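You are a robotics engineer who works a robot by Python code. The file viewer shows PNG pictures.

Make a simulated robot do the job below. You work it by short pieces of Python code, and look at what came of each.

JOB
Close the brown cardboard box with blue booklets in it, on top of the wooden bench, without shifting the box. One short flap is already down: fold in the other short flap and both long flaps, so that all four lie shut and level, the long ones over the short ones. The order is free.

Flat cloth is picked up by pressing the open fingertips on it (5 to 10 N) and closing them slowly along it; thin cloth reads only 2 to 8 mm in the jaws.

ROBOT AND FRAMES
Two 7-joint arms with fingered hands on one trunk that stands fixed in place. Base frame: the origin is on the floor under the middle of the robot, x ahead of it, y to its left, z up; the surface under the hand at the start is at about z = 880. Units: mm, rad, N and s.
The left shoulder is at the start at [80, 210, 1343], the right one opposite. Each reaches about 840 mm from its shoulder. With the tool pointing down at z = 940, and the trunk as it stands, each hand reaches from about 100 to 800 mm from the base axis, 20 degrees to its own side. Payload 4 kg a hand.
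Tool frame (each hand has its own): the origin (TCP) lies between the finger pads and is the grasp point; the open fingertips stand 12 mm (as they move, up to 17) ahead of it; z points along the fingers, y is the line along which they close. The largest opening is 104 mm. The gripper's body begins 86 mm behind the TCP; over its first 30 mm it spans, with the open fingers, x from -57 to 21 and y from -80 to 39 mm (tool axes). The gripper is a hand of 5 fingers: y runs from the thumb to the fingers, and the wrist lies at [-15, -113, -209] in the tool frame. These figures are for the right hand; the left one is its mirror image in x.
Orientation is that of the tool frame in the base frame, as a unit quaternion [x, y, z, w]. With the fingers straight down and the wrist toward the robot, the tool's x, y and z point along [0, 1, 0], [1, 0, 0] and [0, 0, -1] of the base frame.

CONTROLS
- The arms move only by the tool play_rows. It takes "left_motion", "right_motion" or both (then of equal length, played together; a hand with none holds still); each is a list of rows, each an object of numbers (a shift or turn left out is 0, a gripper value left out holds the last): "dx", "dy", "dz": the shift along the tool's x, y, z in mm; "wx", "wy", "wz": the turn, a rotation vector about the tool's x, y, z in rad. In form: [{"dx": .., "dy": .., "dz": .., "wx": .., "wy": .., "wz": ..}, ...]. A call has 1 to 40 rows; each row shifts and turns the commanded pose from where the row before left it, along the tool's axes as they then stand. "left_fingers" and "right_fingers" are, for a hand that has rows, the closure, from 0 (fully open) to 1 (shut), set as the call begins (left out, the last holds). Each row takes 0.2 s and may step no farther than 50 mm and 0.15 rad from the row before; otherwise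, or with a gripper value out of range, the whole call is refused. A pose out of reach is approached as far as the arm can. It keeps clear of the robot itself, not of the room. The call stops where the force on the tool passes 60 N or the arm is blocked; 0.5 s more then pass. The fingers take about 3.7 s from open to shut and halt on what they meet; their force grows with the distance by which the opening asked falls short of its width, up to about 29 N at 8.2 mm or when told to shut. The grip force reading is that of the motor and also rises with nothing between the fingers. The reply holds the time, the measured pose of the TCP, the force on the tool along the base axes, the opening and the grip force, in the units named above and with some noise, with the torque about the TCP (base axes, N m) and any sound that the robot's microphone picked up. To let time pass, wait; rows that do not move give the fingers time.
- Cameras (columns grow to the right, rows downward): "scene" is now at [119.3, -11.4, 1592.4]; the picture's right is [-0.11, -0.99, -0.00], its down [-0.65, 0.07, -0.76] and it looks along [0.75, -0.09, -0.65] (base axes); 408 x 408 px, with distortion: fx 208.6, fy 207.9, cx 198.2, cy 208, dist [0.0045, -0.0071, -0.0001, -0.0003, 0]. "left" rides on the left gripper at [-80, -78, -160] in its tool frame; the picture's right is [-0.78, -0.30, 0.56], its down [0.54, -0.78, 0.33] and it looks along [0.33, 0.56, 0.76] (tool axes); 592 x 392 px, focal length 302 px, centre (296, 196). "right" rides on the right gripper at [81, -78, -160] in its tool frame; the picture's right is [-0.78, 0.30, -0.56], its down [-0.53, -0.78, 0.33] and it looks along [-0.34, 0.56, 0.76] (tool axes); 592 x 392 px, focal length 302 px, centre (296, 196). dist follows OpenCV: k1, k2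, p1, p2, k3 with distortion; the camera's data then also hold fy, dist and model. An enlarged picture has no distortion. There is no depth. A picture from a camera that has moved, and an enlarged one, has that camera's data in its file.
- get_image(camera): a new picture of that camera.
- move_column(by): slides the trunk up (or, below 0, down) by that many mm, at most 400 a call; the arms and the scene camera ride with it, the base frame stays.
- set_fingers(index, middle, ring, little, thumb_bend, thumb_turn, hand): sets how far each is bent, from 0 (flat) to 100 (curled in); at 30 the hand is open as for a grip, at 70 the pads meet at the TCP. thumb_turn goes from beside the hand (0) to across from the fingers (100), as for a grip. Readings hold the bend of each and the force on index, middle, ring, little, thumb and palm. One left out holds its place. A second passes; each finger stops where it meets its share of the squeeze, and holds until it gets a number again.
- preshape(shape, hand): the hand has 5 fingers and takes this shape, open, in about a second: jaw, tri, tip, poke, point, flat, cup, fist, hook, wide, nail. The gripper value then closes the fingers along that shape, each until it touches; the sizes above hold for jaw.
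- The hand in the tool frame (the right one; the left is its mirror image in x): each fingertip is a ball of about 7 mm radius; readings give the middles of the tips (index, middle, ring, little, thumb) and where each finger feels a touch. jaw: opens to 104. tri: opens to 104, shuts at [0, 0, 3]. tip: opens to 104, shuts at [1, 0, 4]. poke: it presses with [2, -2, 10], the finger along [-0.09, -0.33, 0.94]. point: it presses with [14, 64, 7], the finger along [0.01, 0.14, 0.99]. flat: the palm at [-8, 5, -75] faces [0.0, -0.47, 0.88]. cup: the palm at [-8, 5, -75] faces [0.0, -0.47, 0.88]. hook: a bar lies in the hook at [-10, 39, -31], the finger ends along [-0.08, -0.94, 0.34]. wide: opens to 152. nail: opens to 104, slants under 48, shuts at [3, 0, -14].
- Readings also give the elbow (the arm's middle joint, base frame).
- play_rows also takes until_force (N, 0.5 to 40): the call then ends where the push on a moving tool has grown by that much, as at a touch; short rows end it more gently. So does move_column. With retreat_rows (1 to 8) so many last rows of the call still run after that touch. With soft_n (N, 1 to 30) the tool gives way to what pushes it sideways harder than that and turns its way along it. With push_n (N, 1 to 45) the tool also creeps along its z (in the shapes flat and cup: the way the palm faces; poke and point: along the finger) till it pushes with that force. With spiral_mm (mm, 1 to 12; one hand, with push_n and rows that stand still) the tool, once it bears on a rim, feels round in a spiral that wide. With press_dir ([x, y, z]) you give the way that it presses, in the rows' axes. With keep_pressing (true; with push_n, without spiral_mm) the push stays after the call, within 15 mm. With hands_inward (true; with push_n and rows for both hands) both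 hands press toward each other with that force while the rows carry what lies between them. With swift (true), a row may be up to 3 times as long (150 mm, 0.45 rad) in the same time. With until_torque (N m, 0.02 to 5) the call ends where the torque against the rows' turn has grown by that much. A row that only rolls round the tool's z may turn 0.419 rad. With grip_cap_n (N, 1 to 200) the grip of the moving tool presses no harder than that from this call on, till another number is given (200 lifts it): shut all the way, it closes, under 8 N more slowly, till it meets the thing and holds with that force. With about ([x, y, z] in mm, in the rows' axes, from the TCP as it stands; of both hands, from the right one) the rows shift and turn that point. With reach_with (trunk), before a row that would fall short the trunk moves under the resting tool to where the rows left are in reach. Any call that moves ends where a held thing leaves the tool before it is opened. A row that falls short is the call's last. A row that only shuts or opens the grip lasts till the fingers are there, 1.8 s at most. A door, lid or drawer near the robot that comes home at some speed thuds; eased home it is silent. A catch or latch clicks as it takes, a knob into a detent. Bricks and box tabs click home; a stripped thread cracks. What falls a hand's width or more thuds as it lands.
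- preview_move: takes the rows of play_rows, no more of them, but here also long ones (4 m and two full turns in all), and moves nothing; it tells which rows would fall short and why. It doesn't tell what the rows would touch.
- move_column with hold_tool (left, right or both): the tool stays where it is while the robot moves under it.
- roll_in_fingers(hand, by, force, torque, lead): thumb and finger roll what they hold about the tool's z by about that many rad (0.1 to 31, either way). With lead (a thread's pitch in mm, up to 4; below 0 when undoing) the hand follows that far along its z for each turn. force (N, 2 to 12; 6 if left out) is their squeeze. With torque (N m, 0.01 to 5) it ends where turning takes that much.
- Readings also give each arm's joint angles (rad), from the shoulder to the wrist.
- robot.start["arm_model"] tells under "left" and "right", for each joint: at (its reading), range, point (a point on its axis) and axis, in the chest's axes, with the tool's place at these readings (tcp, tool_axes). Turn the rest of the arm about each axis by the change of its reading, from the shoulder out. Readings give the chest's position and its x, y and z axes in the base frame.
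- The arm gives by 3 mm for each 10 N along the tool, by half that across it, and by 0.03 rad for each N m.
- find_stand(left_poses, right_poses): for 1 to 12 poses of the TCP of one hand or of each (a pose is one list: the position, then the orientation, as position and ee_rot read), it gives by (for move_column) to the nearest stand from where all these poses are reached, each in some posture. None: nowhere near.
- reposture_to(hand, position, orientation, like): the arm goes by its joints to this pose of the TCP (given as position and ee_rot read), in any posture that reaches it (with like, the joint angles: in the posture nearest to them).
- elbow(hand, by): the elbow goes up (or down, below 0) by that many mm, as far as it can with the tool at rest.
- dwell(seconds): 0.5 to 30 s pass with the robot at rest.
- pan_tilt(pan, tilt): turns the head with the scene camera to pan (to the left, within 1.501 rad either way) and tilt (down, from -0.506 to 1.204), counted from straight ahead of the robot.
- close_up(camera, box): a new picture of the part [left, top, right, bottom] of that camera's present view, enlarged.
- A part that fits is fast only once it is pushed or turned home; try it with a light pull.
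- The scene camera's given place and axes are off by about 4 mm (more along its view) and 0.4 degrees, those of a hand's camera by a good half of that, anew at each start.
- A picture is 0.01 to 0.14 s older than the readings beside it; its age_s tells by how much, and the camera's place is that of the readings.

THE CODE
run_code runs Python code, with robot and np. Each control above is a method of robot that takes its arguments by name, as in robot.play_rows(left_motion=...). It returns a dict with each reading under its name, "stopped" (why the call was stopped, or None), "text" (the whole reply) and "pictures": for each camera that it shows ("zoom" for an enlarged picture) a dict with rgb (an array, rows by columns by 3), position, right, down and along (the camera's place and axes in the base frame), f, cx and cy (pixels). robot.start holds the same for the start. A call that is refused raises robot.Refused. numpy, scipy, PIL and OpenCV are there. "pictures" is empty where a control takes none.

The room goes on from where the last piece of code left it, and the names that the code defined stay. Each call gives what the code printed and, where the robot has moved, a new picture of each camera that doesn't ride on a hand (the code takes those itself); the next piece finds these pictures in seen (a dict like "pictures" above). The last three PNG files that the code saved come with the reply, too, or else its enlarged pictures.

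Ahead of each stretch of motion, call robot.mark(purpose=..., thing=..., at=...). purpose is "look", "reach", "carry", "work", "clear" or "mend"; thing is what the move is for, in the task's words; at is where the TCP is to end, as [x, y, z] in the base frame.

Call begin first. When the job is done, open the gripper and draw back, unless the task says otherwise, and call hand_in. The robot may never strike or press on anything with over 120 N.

Request:
begin()

```text
The code runs in /workdir/runs/start0.
t: 0.0
left_position: [574.5, 109.3, 1255.0]
left_ee_rot: [0.707, 0.707, -0.001, -0.001]
left_contact_force: [-0.7, -0.1, -0.8]
left_wrist_torque: [0.02, 0.0, 0.01]
left_opening: 103.8
left_grip_force: 0.0
left_shape: jaw
left_bend: [30.0, 30.0, 30.0, 30.0, 30.0, 97.0]
left_finger forces: [0.0, 0.0, 0.0, 0.0, 0.1, 0.0]
left_fingertips: [[-6.2, 59.0, 2.7], [10.8, 59.0, 4.0], [28.4, 59.6, -0.1], [43.6, 57.0, -19.2], [0.2, -59.6, 1.6]]
left_joint angles: [-0.553, 1.189, 0.473, 1.525, -0.595, -1.885, -0.202]
left_elbow: [307.3, 59.4, 1215.4]
right_position: [420.1, -258.7, 1230.7]
right_ee_rot: [0.707, 0.707, 0.0, -0.001]
right_contact_force: [-0.2, 0.7, -0.3]
right_wrist_torque: [-0.02, -0.02, 0.01]
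right_opening: 103.5
right_grip_force: 0.0
right_shape: jaw
right_bend: [30.0, 30.0, 30.0, 30.0, 30.0, 97.0]
right_finger forces: [0.0, 0.0, 0.1, 0.0, 0.0, 0.0]
right_fingertips: [[6.2, 58.1, 2.7], [-11.0, 58.7, 3.9], [-27.6, 58.4, 0.2], [-42.7, 57.0, -19.4], [-0.3, -59.2, 1.8]]
right_joint angles: [1.025, 1.183, -0.801, 2.145, 1.049, -1.953, 0.641]
right_elbow: [209.7, -448.6, 1217.5]
trunk travel left (down, up): [-718.0, 122.0]
chest position: [3.9, -2.2, 1342.9]
chest axes: [[1.0, -0.0004, -0.0027], [0.0004, 1.0, 0.0011], [0.0027, -0.0011, 1.0]]
head pan, tilt: [-0.113, 0.707]
at 0 s; pictures: scene
```

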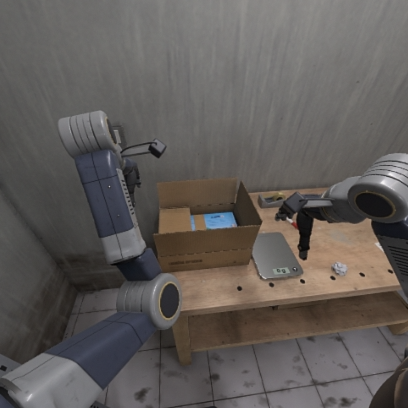

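```python
from PIL import Image
import json
def save(p,name,scale=1):
    im=Image.fromarray(np.asarray(p['rgb']).astype('uint8'))
    if scale!=1: im=im.resize((int(im.width*scale),int(im.height*scale)),Image.LANCZOS)
    im.save(name)
r=robot.close_up(camera='scene',box=[140,160,280,300])
Z0=r['pictures']['zoom']
print({k:v for k,v in Z0.items() if k!='rgb'}, Z0['rgb'].shape)
save(Z0,'z0.png',2)
L0=robot.get_image(camera='left')['pictures']['left']; save(L0,'l0.png',1.5)
R0=robot.get_image(camera='right')['pictures']['right']; save(R0,'r0.png',1.5)
S0=robot.start['pictures']['scene']
for p in (S0,L0,R0): print({k:v for k,v in p.items() if k!='rgb'})
print(robot.start.keys())
print(robot.start['arm_model'])
```

```text
{'position': array([ 119.3,  -11.4, 1592.4]), 'right': array([-1.130e-01, -9.936e-01, -8.000e-04]), 'down': array([-0.6474,  0.0743, -0.7585]), 'along': array([ 0.7537, -0.0852, -0.6516]), 'f': 606.1, 'cx': 169.7, 'cy': 139.8, 'age_s': 0.089} (408, 408, 3)
{'position': array([ 119.3,  -11.4, 1592.4]), 'right': array([-1.130e-01, -9.936e-01, -8.000e-04]), 'down': array([-0.6474,  0.0743, -0.7585]), 'along': array([ 0.7537, -0.0852, -0.6516]), 'f': 208.6, 'cx': 198.2, 'cy': 208.0, 'fy': 207.9, 'dist': array([ 0.0045, -0.0071, -0.0001, -0.0003,  0.    ]), 'model': 'radial', 'age_s': 0.089}
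{'position': array([ 497. ,   28.5, 1414.5]), 'right': array([-0.2978, -0.7742, -0.5584]), 'down': array([-0.7765,  0.5367, -0.3301]), 'along': array([ 0.5552,  0.3353, -0.7611]), 'f': 301.8, 'cx': 296.0, 'cy': 196.0, 'age_s': 0.104}
{'position': array([ 343.3, -178.7, 1390.8]), 'right': array([ 0.2959, -0.776 ,  0.5569]), 'down': array([-0.7774, -0.5345, -0.3317]), 'along': array([ 0.5551, -0.3348, -0.7614]), 'f': 301.8, 'cx': 296.0, 'cy': 196.0, 'age_s': 0.116}
dict_keys(['stopped', 'text', 't', 'left_position', 'left_ee_rot', 'left_contact_force', 'left_wrist_torque', 'left_opening', 'left_grip_force', 'left_shape', 'left_bend', 'left_finger forces', 'left_fingertips', 'left_joint angles', 'left_elbow', 'right_position', 'right_ee_rot', 'right_contact_force', 'right_wrist_torque', 'right_opening', 'right_grip_force', 'right_shape', 'right_bend', 'right_finger forces', 'right_fingertips', 'right_joint angles', 'right_elbow', 'trunk travel left (down, up)', 'chest position', 'chest axes', 'head pan, tilt', 'pictures', 'arm_model'])
{'left': {'at': [-0.55414, 1.18944, 0.47281, 1.52594, -0.59446, -1.88583, -0.20211], 'range': [[-1.8675, 1.8675], [-1.15192, 2.16421], [-2.56563, 2.56563], [0.03491, 2.56563], [-2.86234, 2.86234], [-2.00713, 2.00713], [-3.00197, 3.00197]], 'point': [[76.2, 211.6, 70.1], [76.4, 211.5, 0.1], [147.5, 167.5, -33.2], [303.1, 60.6, -127.3], [341.0, 89.0, -41.5], [454.0, 128.1, 123.8], [496.4, 128.0, 68.1]], 'axis': [[-0.0027, 0.0011, 1.0], [-0.5262, -0.8504, -0.0004], [-0.7903, 0.4888, 0.3696], [-0.3254, -0.8458, 0.4227], [-0.5541, -0.1917, -0.8101], [0.1594, -0.9796, 0.1227], [-0.6051, 0.0012, 0.7961]], 'slides': [False, False, False, False, False, False, False], 'tcp': [568.4, 112.8, -84.9], 'tool_axes': [[0.0004, 1.0, -0.0013], [1.0, -0.0004, 0.0042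], [0.0042, -0.0013, -1.0]]}, 'right': {'at': [1.02503, 1.18386, -0.80041, 2.14536, 1.04894, -1.95372, 0.64054], 'range': [[-1.8675, 1.8675], [-1.15192, 2.16421], [-2.56563, 2.56563], [0.03491, 2.56563], [-2.86234, 2.86234], [-2.00713, 2.00713], [-3.00197, 3.00197]], 'point': [[76.2, -208.4, 70.5], [76.4, -208.5, 0.5], [119.8, -279.8, -33.2], [206.0, -449.0, -124.9], [224.9, -384.1, -54.0], [299.6, -270.8, 98.4], [342.0, -270.9, 42.6]], 'axis': [[0.0027, -0.0011, -1.0], [-0.8547, -0.5191, -0.0017], [0.4818, -0.7919, -0.3752], [-0.4564, -0.5922, 0.6641], [0.3662, 0.5552, 0.7468], [0.4755, -0.8015, 0.3627], [0.6051, -0.0012, -0.7961]], 'slides': [False, False, False, False, False, False, False], 'tcp': [414.0, -256.1, -110.4], 'tool_axes': [[0.0004, 1.0, -0.0013], [1.0, -0.0004, 0.0041], [0.0041, -0.0013, -1.0]]}}
at 0 s; pictures: z0.png, l0.png, r0.png
```

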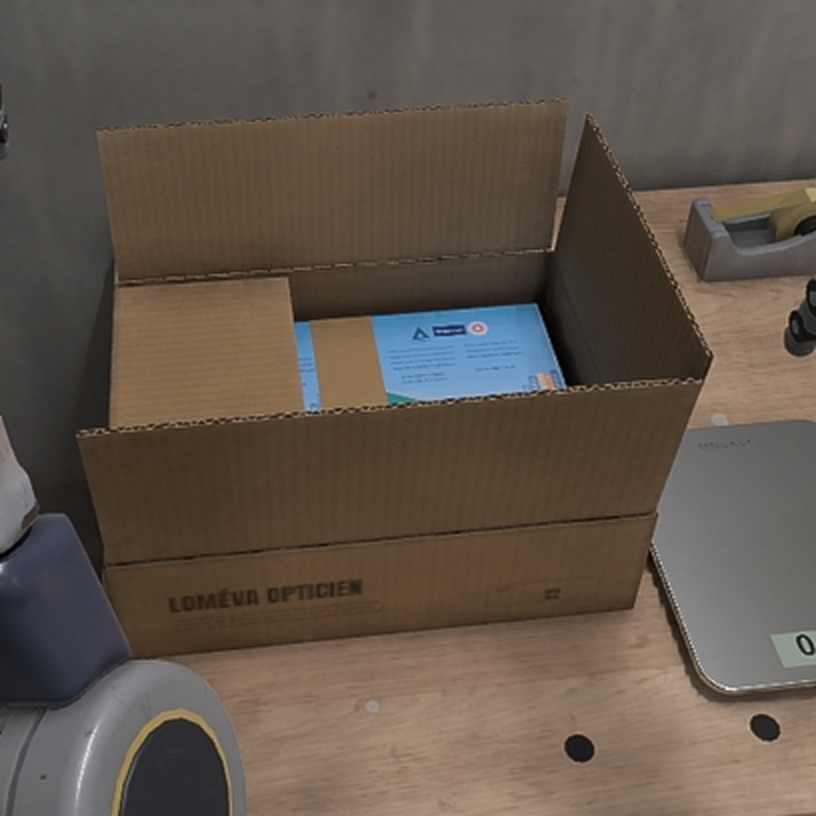

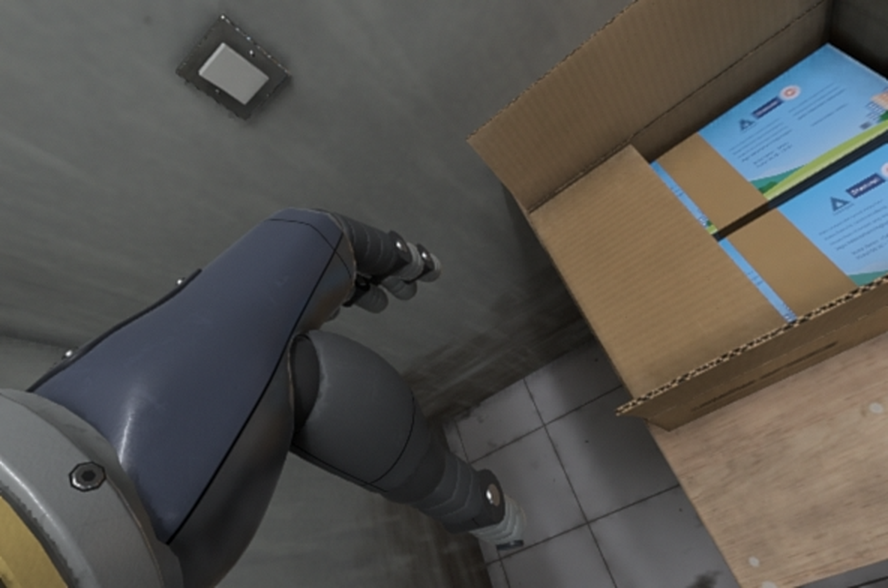

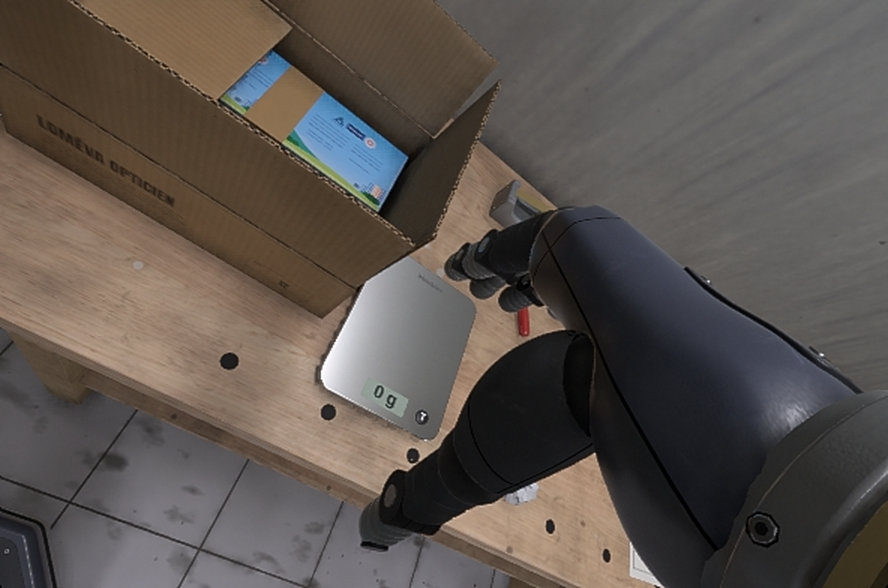

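```python
ZR=robot.close_up(camera='right',box=[160,0,400,240])['pictures']['zoom']; save(ZR,'zr.png',2)
ZL=robot.close_up(camera='left',box=[292,0,592,300])['pictures']['zoom']; save(ZL,'zl.png',2)
save(S0,'s0.png',2.5)
for p in (ZR,ZL): print({k:v for k,v in p.items() if k!='rgb'},p['rgb'].shape)
```

```text
{'position': array([ 343.3, -178.7, 1390.8]), 'right': array([ 0.2959, -0.776 ,  0.5569]), 'down': array([-0.7774, -0.5345, -0.3317]), 'along': array([ 0.5551, -0.3348, -0.7614]), 'f': 492.9, 'cx': 322.1, 'cy': 320.1, 'age_s': 0.116} (392, 592, 3)
{'position': array([ 497. ,   28.5, 1414.5]), 'right': array([-0.2978, -0.7742, -0.5584]), 'down': array([-0.7765,  0.5367, -0.3301]), 'along': array([ 0.5552,  0.3353, -0.7611]), 'f': 394.3, 'cx': 205.2, 'cy': 256.1, 'age_s': 0.104} (392, 592, 3)
at 0 s; pictures: zr.png, zl.png, s0.png
```

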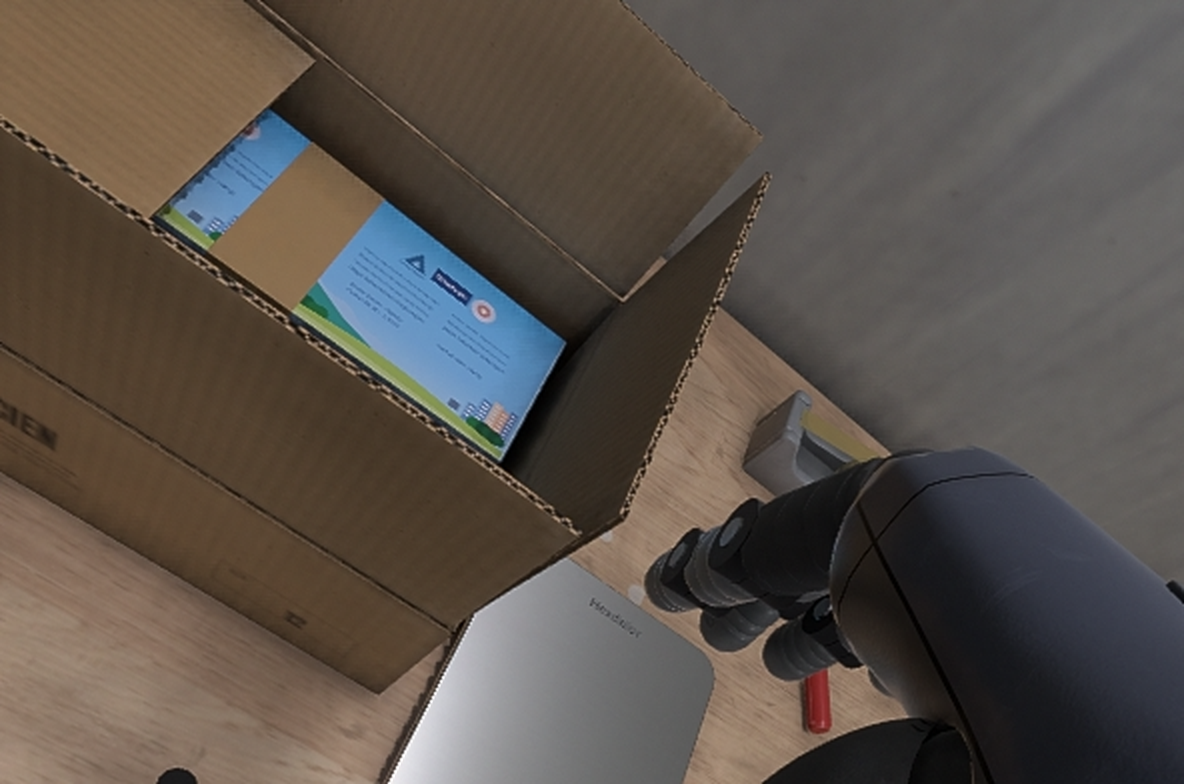

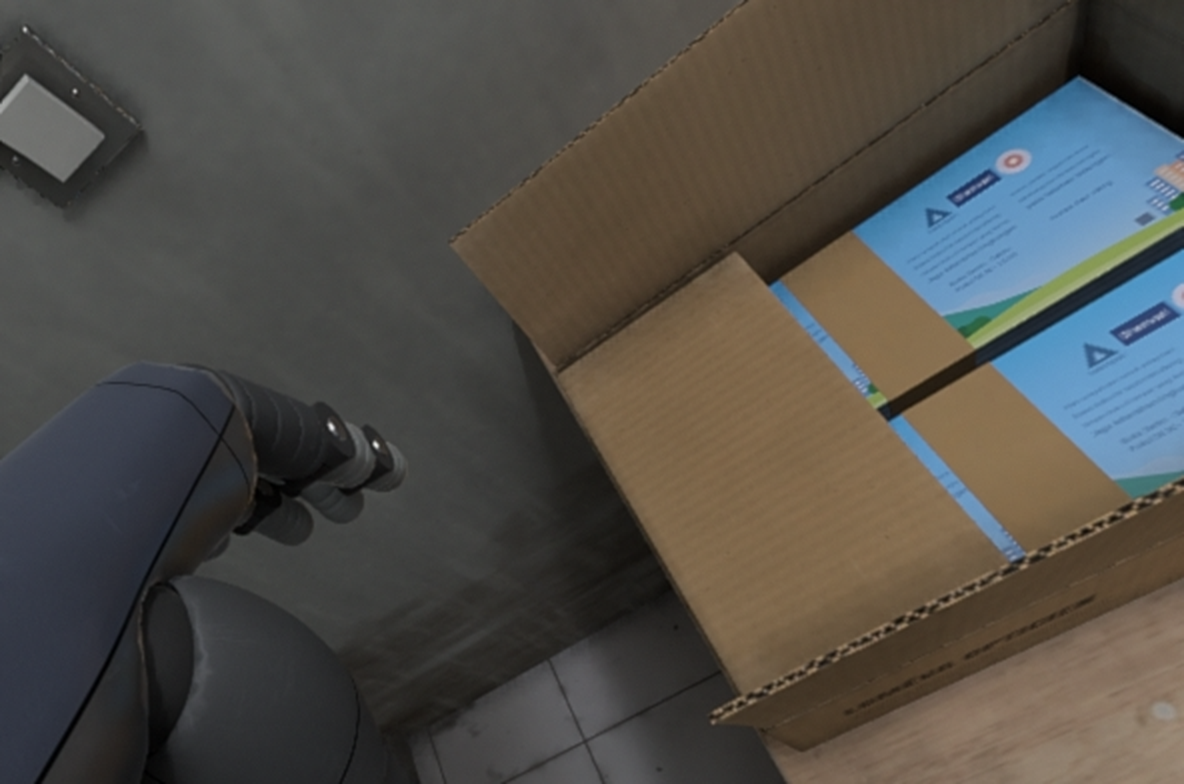

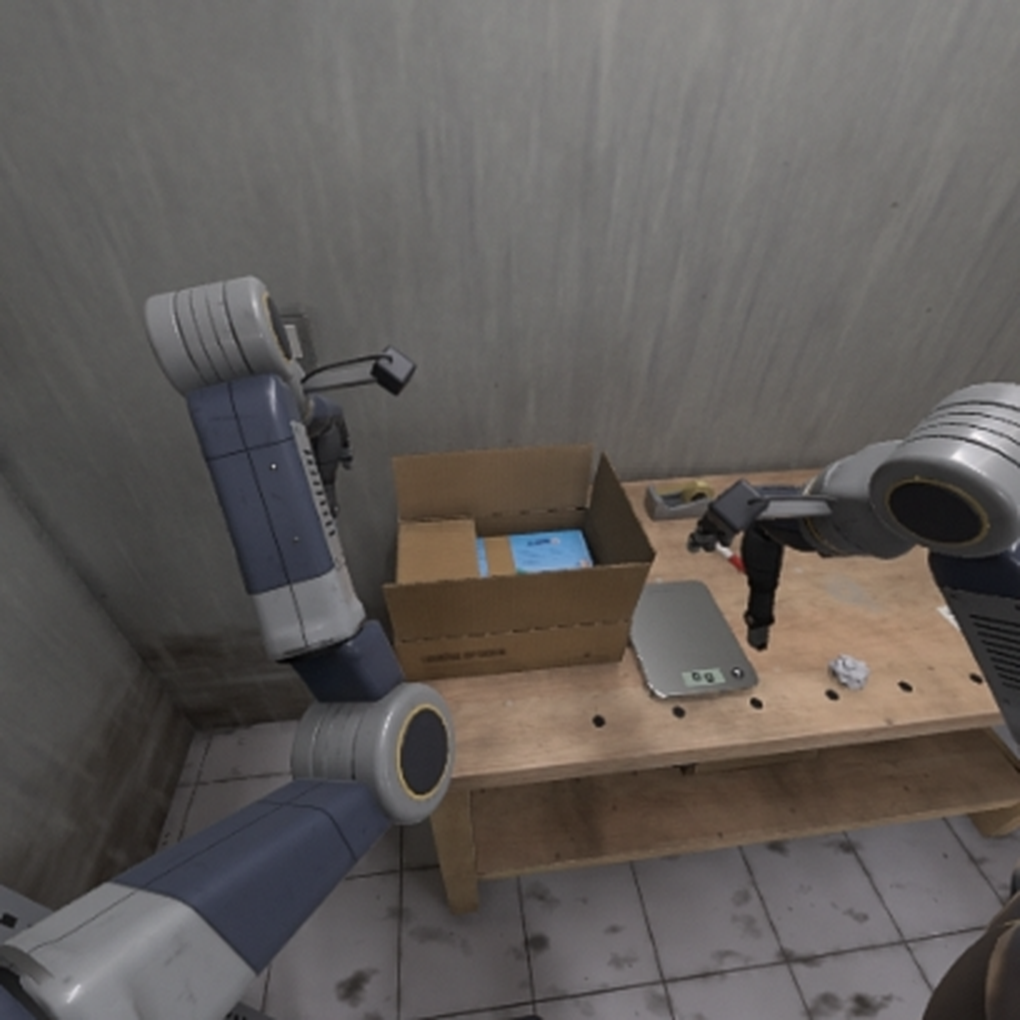

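```python
def ray(p,u,v,s=1):
    u=(u+0.5)/s-0.5; v=(v+0.5)/s-0.5
    d=p['along']+p['right']*(u-p['cx'])/p['f']+p['down']*(v-p['cy'])/p.get('fy',p['f'])
    return np.array(p['position']),d/np.linalg.norm(d)
def tri(*rays):
    A=np.zeros((3,3));b=np.zeros(3)
    for o,d in rays:
        M=np.eye(3)-np.outer(d,d);A+=M;b+=M@o
    x=np.linalg.solve(A,b)
    return x.round(1),[round(float(np.linalg.norm(np.cross(x-o,d))),1) for o,d in rays]
def onz(r,z):
    o,d=r; return (o+d*(z-o[2])/d[2]).round(1)
def proj(p,X,s=1):
    d=np.asarray(X)-p['position']
    z=d@p['along']
    return np.stack([(p['cx']+p['f']*(d@p['right'])/z+0.5)*s-0.5,(p['cy']+p.get('fy',p['f'])*(d@p['down'])/z+0.5)*s-0.5],-1)
pts={
'far flap top R':[ray(Z0,567,100,2),ray(ZR,762,135,2)],
'far flap top L':[ray(Z0,97,130,2),ray(ZL,451,242,2)],
'far hinge L':[ray(Z0,117,282,2),ray(ZL,558,370,2)],
'far hinge R':[ray(Z0,553,250,2),ray(ZR,623,299,2)],
'short top far':[ray(Z0,589,114,2),ray(ZR,768,174,2)],
'short top near':[ray(Z0,711,357,2),ray(ZR,624,516,2)],
'near top R':[ray(Z0,702,380,2),ray(ZR,579,533,2)],
'near top L':[ray(Z0,77,433,2),ray(ZL,712,717,2)],
'near hinge R':[ray(Z0,657,513,2),ray(ZR,451,633,2)],
'near bottom R':[ray(Z0,634,609,2),ray(ZR,379,693,2)],
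'left flap far corner':[ray(Z0,289,277,2),ray(ZR,314,62,2),ray(ZL,737,252,2)],
'booklet corner':[ray(Z0,537,304,2),ray(ZR,565,342,2),ray(ZL,1080,77,2)],
'near hinge L':[ray(Z0,104,567,2),ray(ZL,762,729,2)],
'white spot':[ray(Z0,373,707,2),ray(ZL,1163,711,2),ray(R0,138,265,1.5)],
'hole':[ray(Z0,579,748,2),ray(R0,229,361,1.5)],
'switch':[ray(S0,293,342,2.5),ray(L0,233,72,1.5)],
}
P={}
for k,v in pts.items():
    P[k],e=tri(*v); print(k,P[k],e)
print(onz(ray(ZL,803,750,2),880), onz(ray(Z0,640,190,2),880), onz(ray(Z0,810,179,2),880),onz(ray(ZR,722,308,2),880))
```

```text
far flap top R [ 827.4 -253.1 1132.9] [1.0, 1.0]
far flap top L [ 859.7   78.9 1110.4] [0.2, 0.2]
far hinge L [836.6  78.7 987.2] [0.4, 0.4]
far hinge R [ 819.5 -255.6 1004.5] [2.3, 2.3]
short top far [ 816.6 -266.6 1126.6] [0.6, 0.6]
short top near [ 583.9 -273.3 1115.8] [2.2, 2.2]
near top R [ 558.8 -257.9 1123.6] [1.6, 1.6]
near top L [ 565.1   78.5 1114.4] [0.6, 0.6]
near hinge R [ 577.  -262.6  985.4] [1.3, 1.3]
near bottom R [ 581.9 -265.8  875.5] [2.6, 2.6]
left flap far corner [830.8 -51.  986.4] [2.0, 1.4, 0.9]
booklet corner [ 824.1 -248.6  944.8] [2.5, 2.6, 1.1]
near hinge L [580.4  82.5 976.9] [0.8, 0.8]
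white spot [527.  -76.7 878.8] [2.3, 0.9, 2.1]
hole [ 485.  -201.3  877.7] [1.8, 1.8]
switch [ 975.1  220.7 1264.5] [0.5, 0.5]
[578.5  81.  880. ] [1045.2 -414.3  880. ] [1043.8 -588.3  880. ] [1052.2 -360.2  880. ]
at 0 s; pictures: none, as the robot has not moved
```

```python
ZA=robot.close_up(camera='scene',box=[145,172,215,242])['pictures']['zoom']; save(ZA,'za.png',2)
ZB=robot.close_up(camera='scene',box=[200,172,270,242])['pictures']['zoom']; save(ZB,'zb.png',2)
ZC=robot.close_up(camera='right',box=[0,0,240,160])['pictures']['zoom']; save(ZC,'zc.png',2)
```

```text
at 0 s; pictures: za.png, zb.png, zc.png
```

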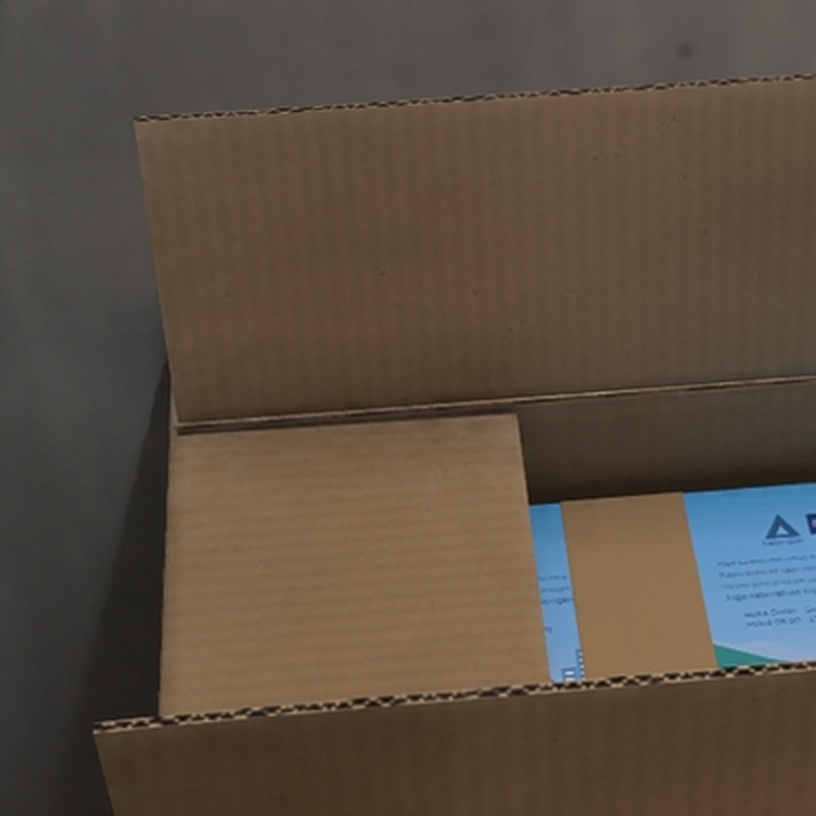

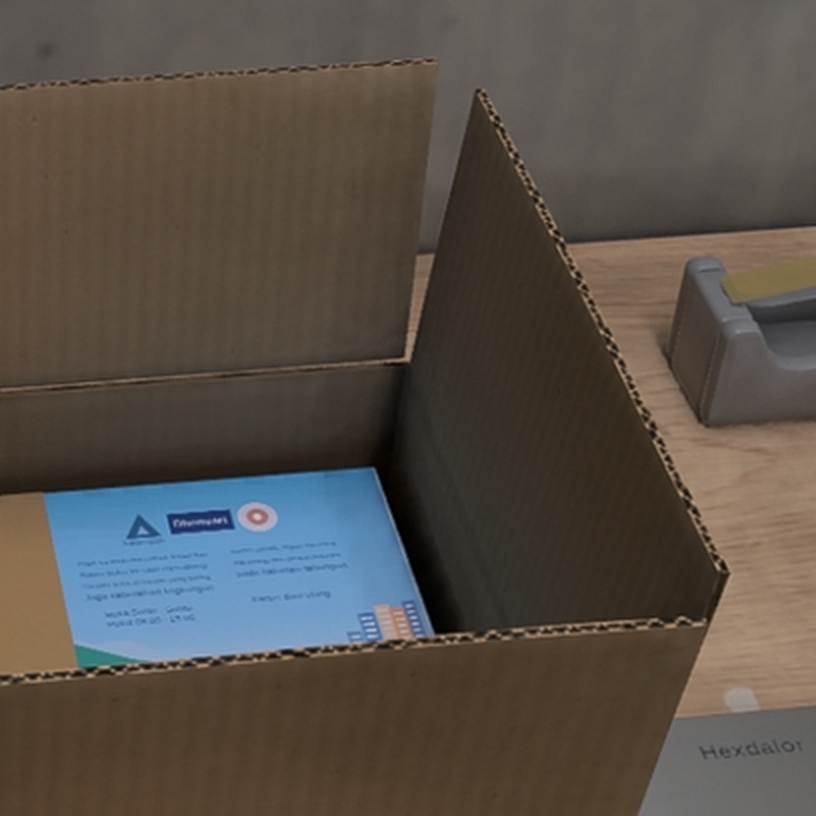

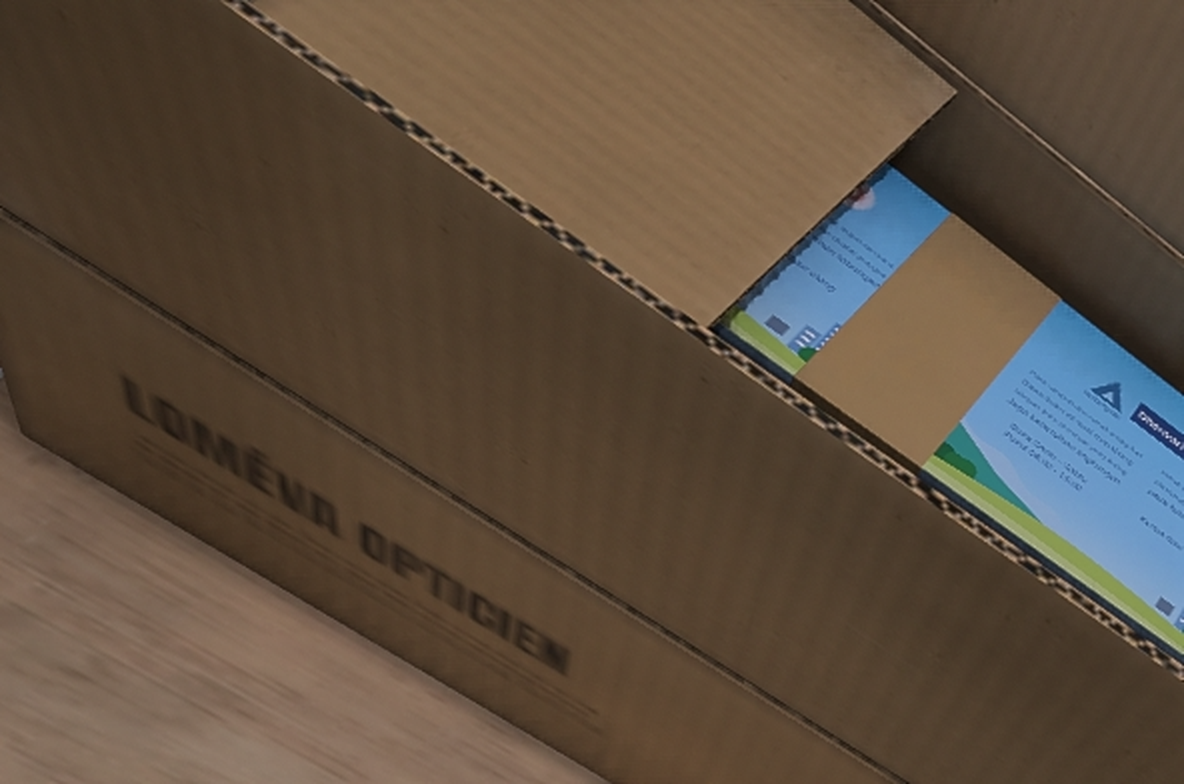

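```python
from scipy.optimize import least_squares
from scipy.spatial.transform import Rotation as Rot, Slerp
names=['cx','cy','yaw','W','L','zb','H','F','an','af','ar','al','g','Fs']
x0=np.array([708,-91,0,255,345,880,988,126,1.7,1.7,1.65,0,3,126.])
def model(x):
    cx,cy,yaw,W,L,zb,H,F,an,af,ar,al,g,Fs=x[:14]
    R=Rot.from_euler('z',yaw).as_matrix()
    T=lambda a,b,z:R@np.array([a,b,0])+np.array([cx,cy,z])
    l=L/2-g; w=W/2-2; ws=W/2-5; Hs=H-4; ls=L/2-2
    return {
    'fTR':T(w-F*np.cos(af),-l,H+F*np.sin(af)),'fTL':T(w-F*np.cos(af),l,H+F*np.sin(af)),
    'fHL':T(w-2,l,H),'fHR':T(w-2,-l,H),
    'nTR':T(-w+F*np.cos(an),-l,H+F*np.sin(an)),'nTL':T(-w+F*np.cos(an),l,H+F*np.sin(an)),
    'nHR':T(-W/2,-L/2,H),'nHL':T(-W/2,L/2,H),'nBR':T(-W/2,-L/2,zb),'nBL':T(-W/2,L/2,zb),
    'sTF':T(ws,-ls+Fs*np.cos(ar),Hs+Fs*np.sin(ar)),'sTN':T(-ws,-ls+Fs*np.cos(ar),Hs+Fs*np.sin(ar)),
    'lF':T(ws,ls-Fs*np.cos(al),Hs+2+Fs*np.sin(al))}
obs=[('fTR',0,ZB,437,61),('fTR',2,ZR,762,134),('fTL',0,ZA,135,120),('fTL',1,ZL,451,242),
('fHL',0,ZA,178,425),('fHL',1,ZL,558,368),('fHR',0,ZB,405,359),('fHR',2,ZR,623,299),
('sTF',0,ZB,480,90),('sTF',2,ZR,768,174),('sTN',0,ZB,724,573),('sTN',2,ZR,624,517),
('nTR',0,ZB,706,621),('nTR',2,ZR,579,533),('nTL',0,ZA,94,727),('nTL',1,ZL,712,718),
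('nHR',0,Z0,657,513),('nHR',2,ZR,451,634),('nBR',0,Z0,634,609),('nBR',2,ZR,379,693),
('lF',0,ZA,517,413),('lF',2,ZC,957,93),('lF',1,ZL,737,252),('nHL',0,Z0,104,567),('nHL',1,ZL,762,729),
('nBL',1,ZL,803,750),('nBL',2,ZC,22,432)]
free=[[(0,ZB,375,467,2),(2,ZR,565,342,2),(1,ZL,1080,77,2)],[(0,Z0,373,707,2),(1,ZL,1163,711,2),(2,R0,138,265,1.5)],[(0,Z0,579,748,2),(2,R0,229,361,1.5)],
[(0,ZB,258,517,2),(1,ZL,1014,161,2),(2,ZR,484,311,2)],[(0,Z0,765,727,2),(2,R0,328,412,1.5)]]
f0=np.concatenate([tri(*[ray(p,u,v,s) for c,p,u,v,s in f])[0] for f in free])
def adj(p,e):
    R=Rot.from_rotvec(e[3:]).as_matrix(); q=dict(p); q['position']=p['position']+e[:3]
    for k in('right','down','along'): q[k]=R@p[k]
    return q
def res(x):
    M=model(x); E=x[14:32].reshape(3,6); r=[]
    for n,c,p,u,v in obs: r+=list((proj(adj(p,E[c]),M[n],2)-[u,v])/(p['f']*2/700*1.0))
    for i,f in enumerate(free):
        for c,p,u,v,s in f: r+=list((proj(adj(p,E[c]),x[32+3*i:35+3*i],s)-[u,v])/(p['f']*s/700*0.8))
    for c,k in enumerate([1,.6,.6]): r+=list(E[c,:3]/(3*k))+list(E[c,3:]/(0.005*k))
    r+=[(x[32+5]-x[5])/0.5,(x[32+8]-x[5])/0.5,(x[32+14]-x[5])/0.5]
    return np.array(r)
sol=least_squares(res,np.concatenate([x0,np.zeros(18),f0]),x_scale='jac')
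cov=np.linalg.inv(sol.jac.T@sol.jac); sd=np.sqrt(np.diag(cov))
for n,v,s in zip(names,sol.x,sd): print(n,round(v,3),round(s,3))
E0=sol.x[14:32].reshape(3,6);print(E0.round(4)); print(sol.x[32:].reshape(-1,3).round(1)); print(sol.cost,np.abs(sol.fun).max())
M0=model(sol.x)
for k,v in M0.items(): print(k,v.round(1))
```

```text
cx 711.954 2.97
cy -90.047 1.443
yaw 0.0 0.002
W 265.595 2.103
L 344.98 2.584
zb 881.186 4.34
H 986.189 3.601
F 131.567 1.609
an 1.696 0.005
af 1.662 0.017
ar 1.667 0.005
al -0.034 0.007
g 2.957 0.45
Fs 131.578 1.097
[[ 7.5720e-01  1.3045e+00 -7.8960e-01  1.7000e-03 -3.4000e-03 -1.0000e-03]
 [-3.3680e-01  1.3800e-02  1.8446e+00 -0.0000e+00 -1.8000e-03  3.6000e-03]
 [ 6.4100e-02 -4.8330e-01 -1.5603e+00  2.3000e-03  6.0000e-04 -3.1000e-03]]
[[ 829.  -249.5  941.5]
 [ 527.7  -76.   881. ]
 [ 484.7 -199.5  881.2]
 [ 806.6 -197.4  940.7]
 [ 484.7 -319.1  881.2]]
33.164850350951404 3.4563541128321638
fTR [ 854.8 -259.5 1117.2]
fTL [ 854.6   79.5 1117.2]
fHL [840.7  79.5 986.2]
fHR [ 840.8 -259.5  986.2]
nTR [ 564.8 -259.6 1116.7]
nTL [ 564.7   79.4 1116.7]
nHR [ 579.2 -262.6  986.2]
nHL [579.1  82.4 986.2]
nBR [ 579.2 -262.6  881.2]
nBL [579.1  82.4 881.2]
sTF [ 839.8 -273.1 1113.2]
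sTN [ 584.2 -273.2 1113.2]
lF [839.7 -51.  979.7]
at 0 s; pictures: none, as the robot has not moved
```

```python
AM=robot.start['arm_model']
ST=dict(robot.start)
def fk(hand,q,st=None):
    st=st or ST
    m=AM[hand]; R=np.eye(3); t=np.zeros(3); pts=[]
    for a,p,ax,qi in zip(m['at'],m['point'],m['axis'],q):
        p=np.array(p); ax=np.array(ax)/np.linalg.norm(ax)
        pts.append(R@p+t)
        Ri=Rot.from_rotvec(ax*(qi-a)).as_matrix()
        t=R@(p-Ri@p)+t; R=R@Ri
    C=np.array(st['chest axes']).T; c=np.array(st['chest position'])
    return C@(R@np.array(m['tcp'])+t)+c, C@R@np.array(m['tool_axes']).T, np.array([C@p+c for p in pts])
for h in('left','right'):
    p,R,pts=fk(h,ST[h+'_joint angles']); print(p.round(1),ST[h+'_position'],pts.round(0),np.linalg.norm(pts[3]-pts[1]),np.linalg.norm(pts[5]-pts[3]))
def ik(hand,p,R,q0):
    rg=np.array(AM[hand]['range']); q0=np.clip(q0,rg[:,0]+1e-3,rg[:,1]-1e-3)
    def f(q):
        pp,RR,_=fk(hand,q)
        return np.concatenate([pp-p,300*Rot.from_matrix(RR@R.T).as_rotvec(),3*(q-q0)])
    s=least_squares(f,q0,bounds=(rg[:,0],rg[:,1]))
    return s.x,np.linalg.norm(s.fun[:6])
RD=np.array([[0,1,0],[1,0,0],[0,0,-1.]])
def ori(yaw=0,lean=0,roll=0):
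    # lean: fingers swing forward; yaw: to the left; roll: fingers swing toward +y (base x axis)
    return (Rot.from_euler('x',roll,degrees=True)*Rot.from_euler('z',yaw,degrees=True)*Rot.from_euler('y',-lean,degrees=True)).as_matrix()@RD
def pose(hand,st=None):
    st=st or ST
    return np.array(st[hand+'_position'],float),Rot.from_quat(st[hand+'_ee_rot']).as_matrix()
def rows(start,path):
    p,R=start; out=[]
    for pn,Rn in path:
        d=R.T@(pn-p); w=Rot.from_matrix(R.T@Rn).as_rotvec()
        out.append(dict(zip(('dx','dy','dz','wx','wy','wz'),map(float,[*d,*w])))); p,R=pn,Rn
    return out
CMD={h:pose(h) for h in('left','right')}
tip=np.array([0,78,0.])
for o,t in [((30,15,15),(690,-295,1085)),((30,15,5),(690,-200,1060)),((30,10,0),(690,-160,990)),((20,5,0),(700,-160,985)),((0,30,0),(875,-130,1090)),((5,22,0),(875,-130,1090)),((5,15,0),(740,-130,1000)),((10,35,0),(545,-100,1085)),((10,15,0),(685,-100,1000))]:
    R=ori(*o); p=np.array(t)-R@tip
    q,e=ik('right',p,R,np.array(ST['right_joint angles'])); pts=fk('right',q)[2]
    print(o,t,round(e,1),q.round(2),'elbow',pts[3].round(),'wrist',pts[5].round(),np.linalg.norm(pts[5]-pts[1]).round())
```

```text
[ 572.4  111.1 1256.2] [574.5, 109.3, 1255.0] [[  80.  209. 1413.]
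 [  80.  209. 1343.]
 [ 151.  165. 1309.]
 [ 307.   59. 1215.]
 [ 345.   87. 1300.]
 [ 459.  126. 1465.]
 [ 501.  126. 1409.]] 300.6579976497268 300.6309869517086
[ 417.6 -258.1 1230.8] [420.1, -258.7, 1230.7] [[  80. -211. 1413.]
 [  80. -211. 1343.]
 [ 123. -282. 1309.]
 [ 209. -451. 1217.]
 [ 229. -386. 1288.]
 [ 304. -273. 1440.]
 [ 346. -273. 1384.]] 300.602969594656 300.63204741973993
(30, 15, 15) (690, -295, 1085) 0.2 [ 0.85  0.83 -0.6   1.03  1.35 -1.18 -0.85] elbow [ 211. -376. 1128.] wrist [ 490. -462. 1198.] 503.0
(30, 15, 5) (690, -200, 1060) 0.1 [ 0.84  0.77 -0.9   1.29  1.11 -0.98 -0.55] elbow [ 202. -369. 1118.] wrist [ 490. -345. 1201.] 455.0
(30, 10, 0) (690, -160, 990) 0.1 [ 0.76  0.78 -1.08  1.24  0.95 -0.87 -0.39] elbow [ 215. -364. 1123.] wrist [ 503. -285. 1163.] 465.0
(20, 5, 0) (700, -160, 985) 0.1 [ 0.7   0.84 -1.16  1.26  0.74 -0.92  0.02] elbow [ 236. -365. 1137.] wrist [ 509. -246. 1177.] 461.0
(0, 30, 0) (875, -130, 1090) 0.2 [ 0.18  1.08 -1.06  0.66  0.02 -0.48  0.96] elbow [ 334. -274. 1194.] wrist [ 604. -145. 1176.] 554.0
(5, 22, 0) (875, -130, 1090) 0.2 [ 0.2   1.17 -1.06  0.63  0.51 -0.54  0.5 ] elbow [ 343. -282. 1217.] wrist [ 621. -167. 1212.] 558.0
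(5, 15, 0) (740, -130, 1000) 0.1 [ 0.53  0.81 -1.2   1.24  0.23 -0.81  0.66] elbow [ 254. -333. 1131.] wrist [ 503. -166. 1153.] 466.0
(10, 35, 0) (545, -100, 1085) 0.2 [ 0.56 -0.3  -0.65  2.04  0.09 -0.56 -0.28] elbow [ -13. -166. 1061.] wrist [ 275. -163. 1147.] 281.0
(10, 15, 0) (685, -100, 1000) 0.1 [ 0.65  0.7  -1.28  1.46  0.2  -0.86  0.61] elbow [ 218. -340. 1109.] wrist [ 452. -156. 1153.] 421.0
at 0 s; pictures: none, as the robot has not moved
```

```python
XN,XF,YR,YL,HZ,FL=581.,843.,-260.5,80.5,986.,131.5
def flap(name,th):
    th=np.radians(th);c,s=np.cos(th),np.sin(th)
    if name=='near': return np.array([XN,YR,HZ]),np.array([0,1.,0]),YL-YR,np.array([c,0,s]),np.array([-s,0,c])
    if name=='far': return np.array([XF,YR,HZ]),np.array([0,1.,0]),YL-YR,np.array([-c,0,s]),np.array([s,0,c])
    if name=='short': return np.array([XN+3,YR,HZ-4]),np.array([1.,0,0]),XF-XN-6,np.array([0,c,s]),np.array([0,-s,c])
def dflap(name,th,X):
    o,a,L,u,n=flap(name,th); d=X-o
    cl=o+np.clip(d@a,0,L)[:,None]*a+np.clip(d@u,0,FL)[:,None]*u
    return np.linalg.norm(X-cl,axis=1)
def seg(a,b,r,lab,n=5): return [(np.array(a,float)+(np.array(b,float)-np.array(a,float))*t,r,lab) for t in np.linspace(0,1,n)]
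HS=seg([-15,-113,-209],[-15,-113,-209],52,'wrist',1)+seg([-15,-100,-190],[-15,-55,-130],34,'neck')
for x in(5,-18,-42): HS+=seg([x,-40,-115],[x,22,-82],18,'palm')
HS+=seg([81,-78,-160],[81,-78,-160],25,'cam',1)+seg([15,-30,-95],[50,25,-50],14,'thumb')
def clear(hand,p,R,q,angs):
    mir=np.array([1,1,1]) if hand=='right' else np.array([-1,1,1])
    pts=fk(hand,q)[2]
    S=[(p+R@(c*mir),r,l) for c,r,l in HS]+seg(pts[4],pts[5],45,'forearm',8)+[(pts[3],55,'elbow')]
    X=np.array([s[0] for s in S]); rr=np.array([s[1] for s in S]); out={}
    for n,a in angs.items():
        d=dflap(n,a,X)-rr; i=d.argmin(); out[n]=(int(d[i]),S[i][2])
    return out
TIPS={h:np.array(ST[h+'_fingertips'])[:4] for h in('left','right')}
def contact(hand,name,th,along,rho,R,gap=0):
    # TCP so that the leading fingertip touches the outside of the flap; middle tip at radius rho
    o,a,L,u,n=flap(name,th); T=TIPS[hand]@R.T
    mid=o+a*(along-o@a)+u*rho
    p=mid-T[1]; d=((p+T-o)@n).min()
    return p+n*(9+gap-d)
for X,o0,o1 in [(740,(40,8,5),(40,0,0)),(750,(35,8,5),(40,0,0)),(730,(45,10,0),(50,0,0)),(760,(30,10,8),(35,0,0))]:
    print(X,o0,o1); q=np.array(ST['right_joint angles'])
    for th in(105,75,45,20,0,-12):
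        s=np.clip((105-th)/105,0,1); R=ori(*(np.array(o0)*(1-s)+np.array(o1)*s))
        p=contact('right','short',th,X,100,R); q,e=ik('right',p,R,q); pts=fk('right',q)[2]
        print('  ',th,p.round(),round(e,1),np.linalg.norm(pts[5]-pts[1]).round(),pts[3].round(),clear('right',p,R,q,dict(near=97,far=95,short=th)))
```

```text
740 (40, 8, 5) (40, 0, 0)
   105 [ 688. -336. 1066.] 0.3 572.0 [ 302. -371. 1218.] {'near': (94, 'thumb'), 'far': (155, 'palm'), 'short': (0, 'thumb')}
   75 [ 688. -284. 1080.] 0.0 551.0 [ 303. -362. 1209.] {'near': (87, 'thumb'), 'far': (128, 'palm'), 'short': (14, 'thumb')}
   45 [ 688. -231. 1064.] 0.0 541.0 [ 308. -344. 1199.] {'near': (77, 'cam'), 'far': (111, 'palm'), 'short': (30, 'thumb')}
   20 [ 688. -200. 1029.] 0.0 543.0 [ 311. -327. 1190.] {'near': (46, 'cam'), 'far': (105, 'palm'), 'short': (40, 'thumb')}
   0 [ 688. -190.  995.] 0.0 552.0 [ 313. -315. 1185.] {'near': (14, 'cam'), 'far': (100, 'palm'), 'short': (48, 'thumb')}
   -12 [ 688. -190.  974.] 0.0 558.0 [ 312. -310. 1180.] {'near': (-4, 'cam'), 'far': (98, 'palm'), 'short': (52, 'thumb')}
750 (35, 8, 5) (40, 0, 0)
   105 [ 696. -332. 1066.] 0.3 566.0 [ 298. -371. 1212.] {'near': (98, 'cam'), 'far': (150, 'palm'), 'short': (2, 'thumb')}
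   75 [ 696. -281. 1081.] 0.0 550.0 [ 304. -361. 1210.] {'near': (92, 'cam'), 'far': (122, 'palm'), 'short': (13, 'thumb')}
   45 [ 697. -229. 1064.] 0.0 545.0 [ 312. -342. 1204.] {'near': (78, 'cam'), 'far': (104, 'palm'), 'short': (29, 'thumb')}
   20 [ 697. -199. 1029.] 0.0 551.0 [ 318. -324. 1198.] {'near': (48, 'cam'), 'far': (96, 'palm'), 'short': (40, 'thumb')}
   0 [ 698. -190.  995.] 0.0 562.0 [ 322. -310. 1195.] {'near': (18, 'cam'), 'far': (90, 'palm'), 'short': (48, 'thumb')}
   -12 [ 698. -190.  974.] 0.0 567.0 [ 322. -304. 1190.] {'near': (2, 'cam'), 'far': (88, 'palm'), 'short': (52, 'thumb')}
730 (45, 10, 0) (50, 0, 0)
   105 [ 681. -340. 1067.] 0.3 569.0 [ 299. -375. 1218.] {'near': (83, 'thumb'), 'far': (158, 'palm'), 'short': (-2, 'thumb')}
   75 [ 682. -289. 1080.] 0.0 554.0 [ 304. -364. 1214.] {'near': (78, 'thumb'), 'far': (132, 'palm'), 'short': (13, 'thumb')}
   45 [ 682. -237. 1064.] 0.0 549.0 [ 312. -345. 1206.] {'near': (75, 'thumb'), 'far': (115, 'palm'), 'short': (31, 'thumb')}
   20 [ 683. -208. 1029.] 0.0 555.0 [ 318. -327. 1200.] {'near': (44, 'cam'), 'far': (108, 'palm'), 'short': (42, 'thumb')}
   0 [ 684. -198.  995.] 0.0 566.0 [ 322. -313. 1197.] {'near': (13, 'cam'), 'far': (102, 'palm'), 'short': (48, 'thumb')}
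   -12 [ 684. -199.  974.] 0.0 572.0 [ 322. -308. 1193.] {'near': (-6, 'cam'), 'far': (100, 'palm'), 'short': (50, 'thumb')}
760 (30, 10, 8) (35, 0, 0)
   105 [ 704. -328. 1063.] 0.3 563.0 [ 293. -369. 1201.] {'near': (90, 'cam'), 'far': (147, 'palm'), 'short': (3, 'thumb')}
   75 [ 704. -277. 1079.] 0.0 547.0 [ 300. -359. 1202.] {'near': (88, 'cam'), 'far': (119, 'palm'), 'short': (13, 'thumb')}
   45 [ 705. -225. 1063.] 0.0 542.0 [ 310. -341. 1200.] {'near': (78, 'cam'), 'far': (99, 'palm'), 'short': (29, 'thumb')}
   20 [ 705. -195. 1029.] 0.0 549.0 [ 318. -321. 1196.] {'near': (49, 'cam'), 'far': (90, 'palm'), 'short': (40, 'thumb')}
   0 [ 706. -185.  995.] 0.0 561.0 [ 324. -306. 1195.] {'near': (23, 'cam'), 'far': (84, 'palm'), 'short': (48, 'thumb')}
   -12 [ 706. -185.  974.] 0.0 567.0 [ 323. -301. 1191.] {'near': (9, 'cam'), 'far': (83, 'palm'), 'short': (54, 'thumb')}
at 0 s; pictures: none, as the robot has not moved
```

```python
for X,o0,o1 in [(780,(20,10,12),(20,2,10)),(785,(15,10,15),(15,3,12)),(780,(25,10,15),(25,3,15))]:
    print(X,o0,o1); q=np.array(ST['right_joint angles'])
    for th in(105,75,45,20,0,-12):
        s=np.clip((105-th)/105,0,1); R=ori(*(np.array(o0)*(1-s)+np.array(o1)*s))
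        p=contact('right','short',th,X,100,R); q,e=ik('right',p,R,q); pts=fk('right',q)[2]
        print('  ',th,p.round(),round(e,1),np.linalg.norm(pts[5]-pts[1]).round(),pts[3].round(),clear('right',p,R,q,dict(near=97,far=95,short=th)))
```

```text
780 (20, 10, 12) (20, 2, 10)
   105 [ 721. -319. 1064.] 0.3 559.0 [ 294. -364. 1197.] {'near': (87, 'cam'), 'far': (122, 'thumb'), 'short': (9, 'thumb')}
   75 [ 721. -265. 1079.] 0.0 544.0 [ 299. -355. 1196.] {'near': (95, 'cam'), 'far': (110, 'palm'), 'short': (18, 'thumb')}
   45 [ 721. -211. 1061.] 0.0 539.0 [ 307. -336. 1190.] {'near': (80, 'neck'), 'far': (89, 'palm'), 'short': (33, 'thumb')}
   20 [ 721. -180. 1025.] 0.0 547.0 [ 312. -318. 1184.] {'near': (51, 'forearm'), 'far': (83, 'palm'), 'short': (44, 'thumb')}
   0 [ 721. -170.  991.] 0.0 558.0 [ 315. -304. 1181.] {'near': (25, 'forearm'), 'far': (78, 'palm'), 'short': (54, 'thumb')}
   -12 [ 721. -170.  973.] 0.0 564.0 [ 315. -299. 1177.] {'near': (9, 'forearm'), 'far': (76, 'palm'), 'short': (55, 'palm')}
785 (15, 10, 15) (15, 3, 12)
   105 [ 726. -314. 1065.] 0.2 556.0 [ 292. -364. 1194.] {'near': (90, 'cam'), 'far': (114, 'thumb'), 'short': (12, 'thumb')}
   75 [ 725. -260. 1079.] 0.0 540.0 [ 298. -354. 1193.] {'near': (99, 'neck'), 'far': (107, 'palm'), 'short': (20, 'thumb')}
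   45 [ 725. -206. 1061.] 0.0 536.0 [ 305. -335. 1187.] {'near': (77, 'neck'), 'far': (88, 'palm'), 'short': (35, 'thumb')}
   20 [ 725. -174. 1024.] 0.0 544.0 [ 310. -316. 1180.] {'near': (47, 'forearm'), 'far': (82, 'palm'), 'short': (45, 'thumb')}
   0 [ 725. -165.  991.] 0.0 555.0 [ 313. -304. 1177.] {'near': (21, 'forearm'), 'far': (78, 'palm'), 'short': (56, 'thumb')}
   -12 [ 725. -165.  973.] 0.0 561.0 [ 312. -299. 1173.] {'near': (5, 'forearm'), 'far': (76, 'palm'), 'short': (54, 'palm')}
780 (25, 10, 15) (25, 3, 15)
   105 [ 722. -322. 1062.] 0.4 577.0 [ 306. -358. 1210.] {'near': (95, 'cam'), 'far': (127, 'thumb'), 'short': (6, 'thumb')}
   75 [ 722. -269. 1076.] 0.0 559.0 [ 306. -348. 1199.] {'near': (91, 'cam'), 'far': (108, 'palm'), 'short': (18, 'thumb')}
   45 [ 722. -215. 1058.] 0.0 552.0 [ 308. -330. 1188.] {'near': (77, 'cam'), 'far': (85, 'palm'), 'short': (34, 'thumb')}
   20 [ 722. -184. 1020.] 0.0 559.0 [ 311. -312. 1180.] {'near': (45, 'forearm'), 'far': (79, 'palm'), 'short': (44, 'thumb')}
   0 [ 722. -175.  988.] 0.0 569.0 [ 315. -300. 1178.] {'near': (19, 'forearm'), 'far': (75, 'palm'), 'short': (56, 'thumb')}
   -12 [ 722. -175.  971.] 0.0 575.0 [ 316. -294. 1177.] {'near': (6, 'forearm'), 'far': (73, 'palm'), 'short': (48, 'palm')}
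at 0 s; pictures: none, as the robot has not moved
```

```python
def upd(r,show=True):
    global ST
    ST={**ST,**r}
    if show:
        for k in('t','stopped'): print(k,r.get(k),end='; ')
        print()
        for h in('left','right'):
            if show is True or show==h:
                print(h,'pos',r.get(h+'_position'),'F',r.get(h+'_contact_force'),'T',r.get(h+'_wrist_torque'),'ff',r.get(h+'_finger forces'),'elbow',r.get(h+'_elbow'))
        extra=[l for l in r['text'].split('\n') if not any(l.startswith(k+':') for k in robot.start.keys())]
        print(extra)
    return r
R=ori(20,10,12); p=contact('right','short',106,775,100,R)
robot.mark(purpose='reach',thing='the open short flap',at=p.round().tolist())
r=upd(robot.set_fingers(hand='right',thumb_bend=15,thumb_turn=0))
print(r['right_fingertips'],r['right_bend'])
```

```text
t 2.0; stopped None; 
left pos [574.4, 109.5, 1254.8] F [0.0, -0.5, -0.3] T [0.01, 0.0, -0.01] ff [0.1, 0.1, 0.0, 0.0, 0.0, 0.0] elbow [307.3, 59.4, 1215.4]
right pos [418.2, -257.9, 1230.3] F [0.3, 0.0, 0.5] T [0.0, 0.01, -0.01] ff [0.0, 0.0, 0.1, 0.0, 0.0, 0.0] elbow [210.7, -450.0, 1218.9]
['left_mean force: [-0.04, -0.21, 0.26]', 'right_mean force: [-0.23, 0.07, -0.1]']
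[[6.2, 58.1, 2.7], [-11.0, 58.7, 3.9], [-27.6, 58.4, 0.2], [-42.7, 57.0, -19.4], [85.9, -62.5, -39.8]] [30.0, 30.0, 30.0, 30.0, 14.0, 38.0]
at 2 s; pictures: scene
```

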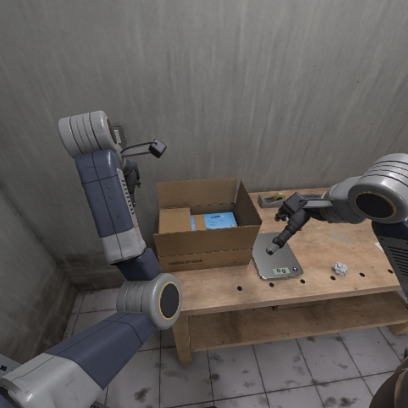

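```python
r=robot.get_image(camera='right'); print(r['text']); save(r['pictures']['right'],'r1.png',1.5)
z=robot.close_up(camera='scene',box=[250,150,370,270])['pictures']['zoom']; save(z,'z1.png',2)
```

```text
taken
at 2 s; pictures: r1.png, z1.png
```

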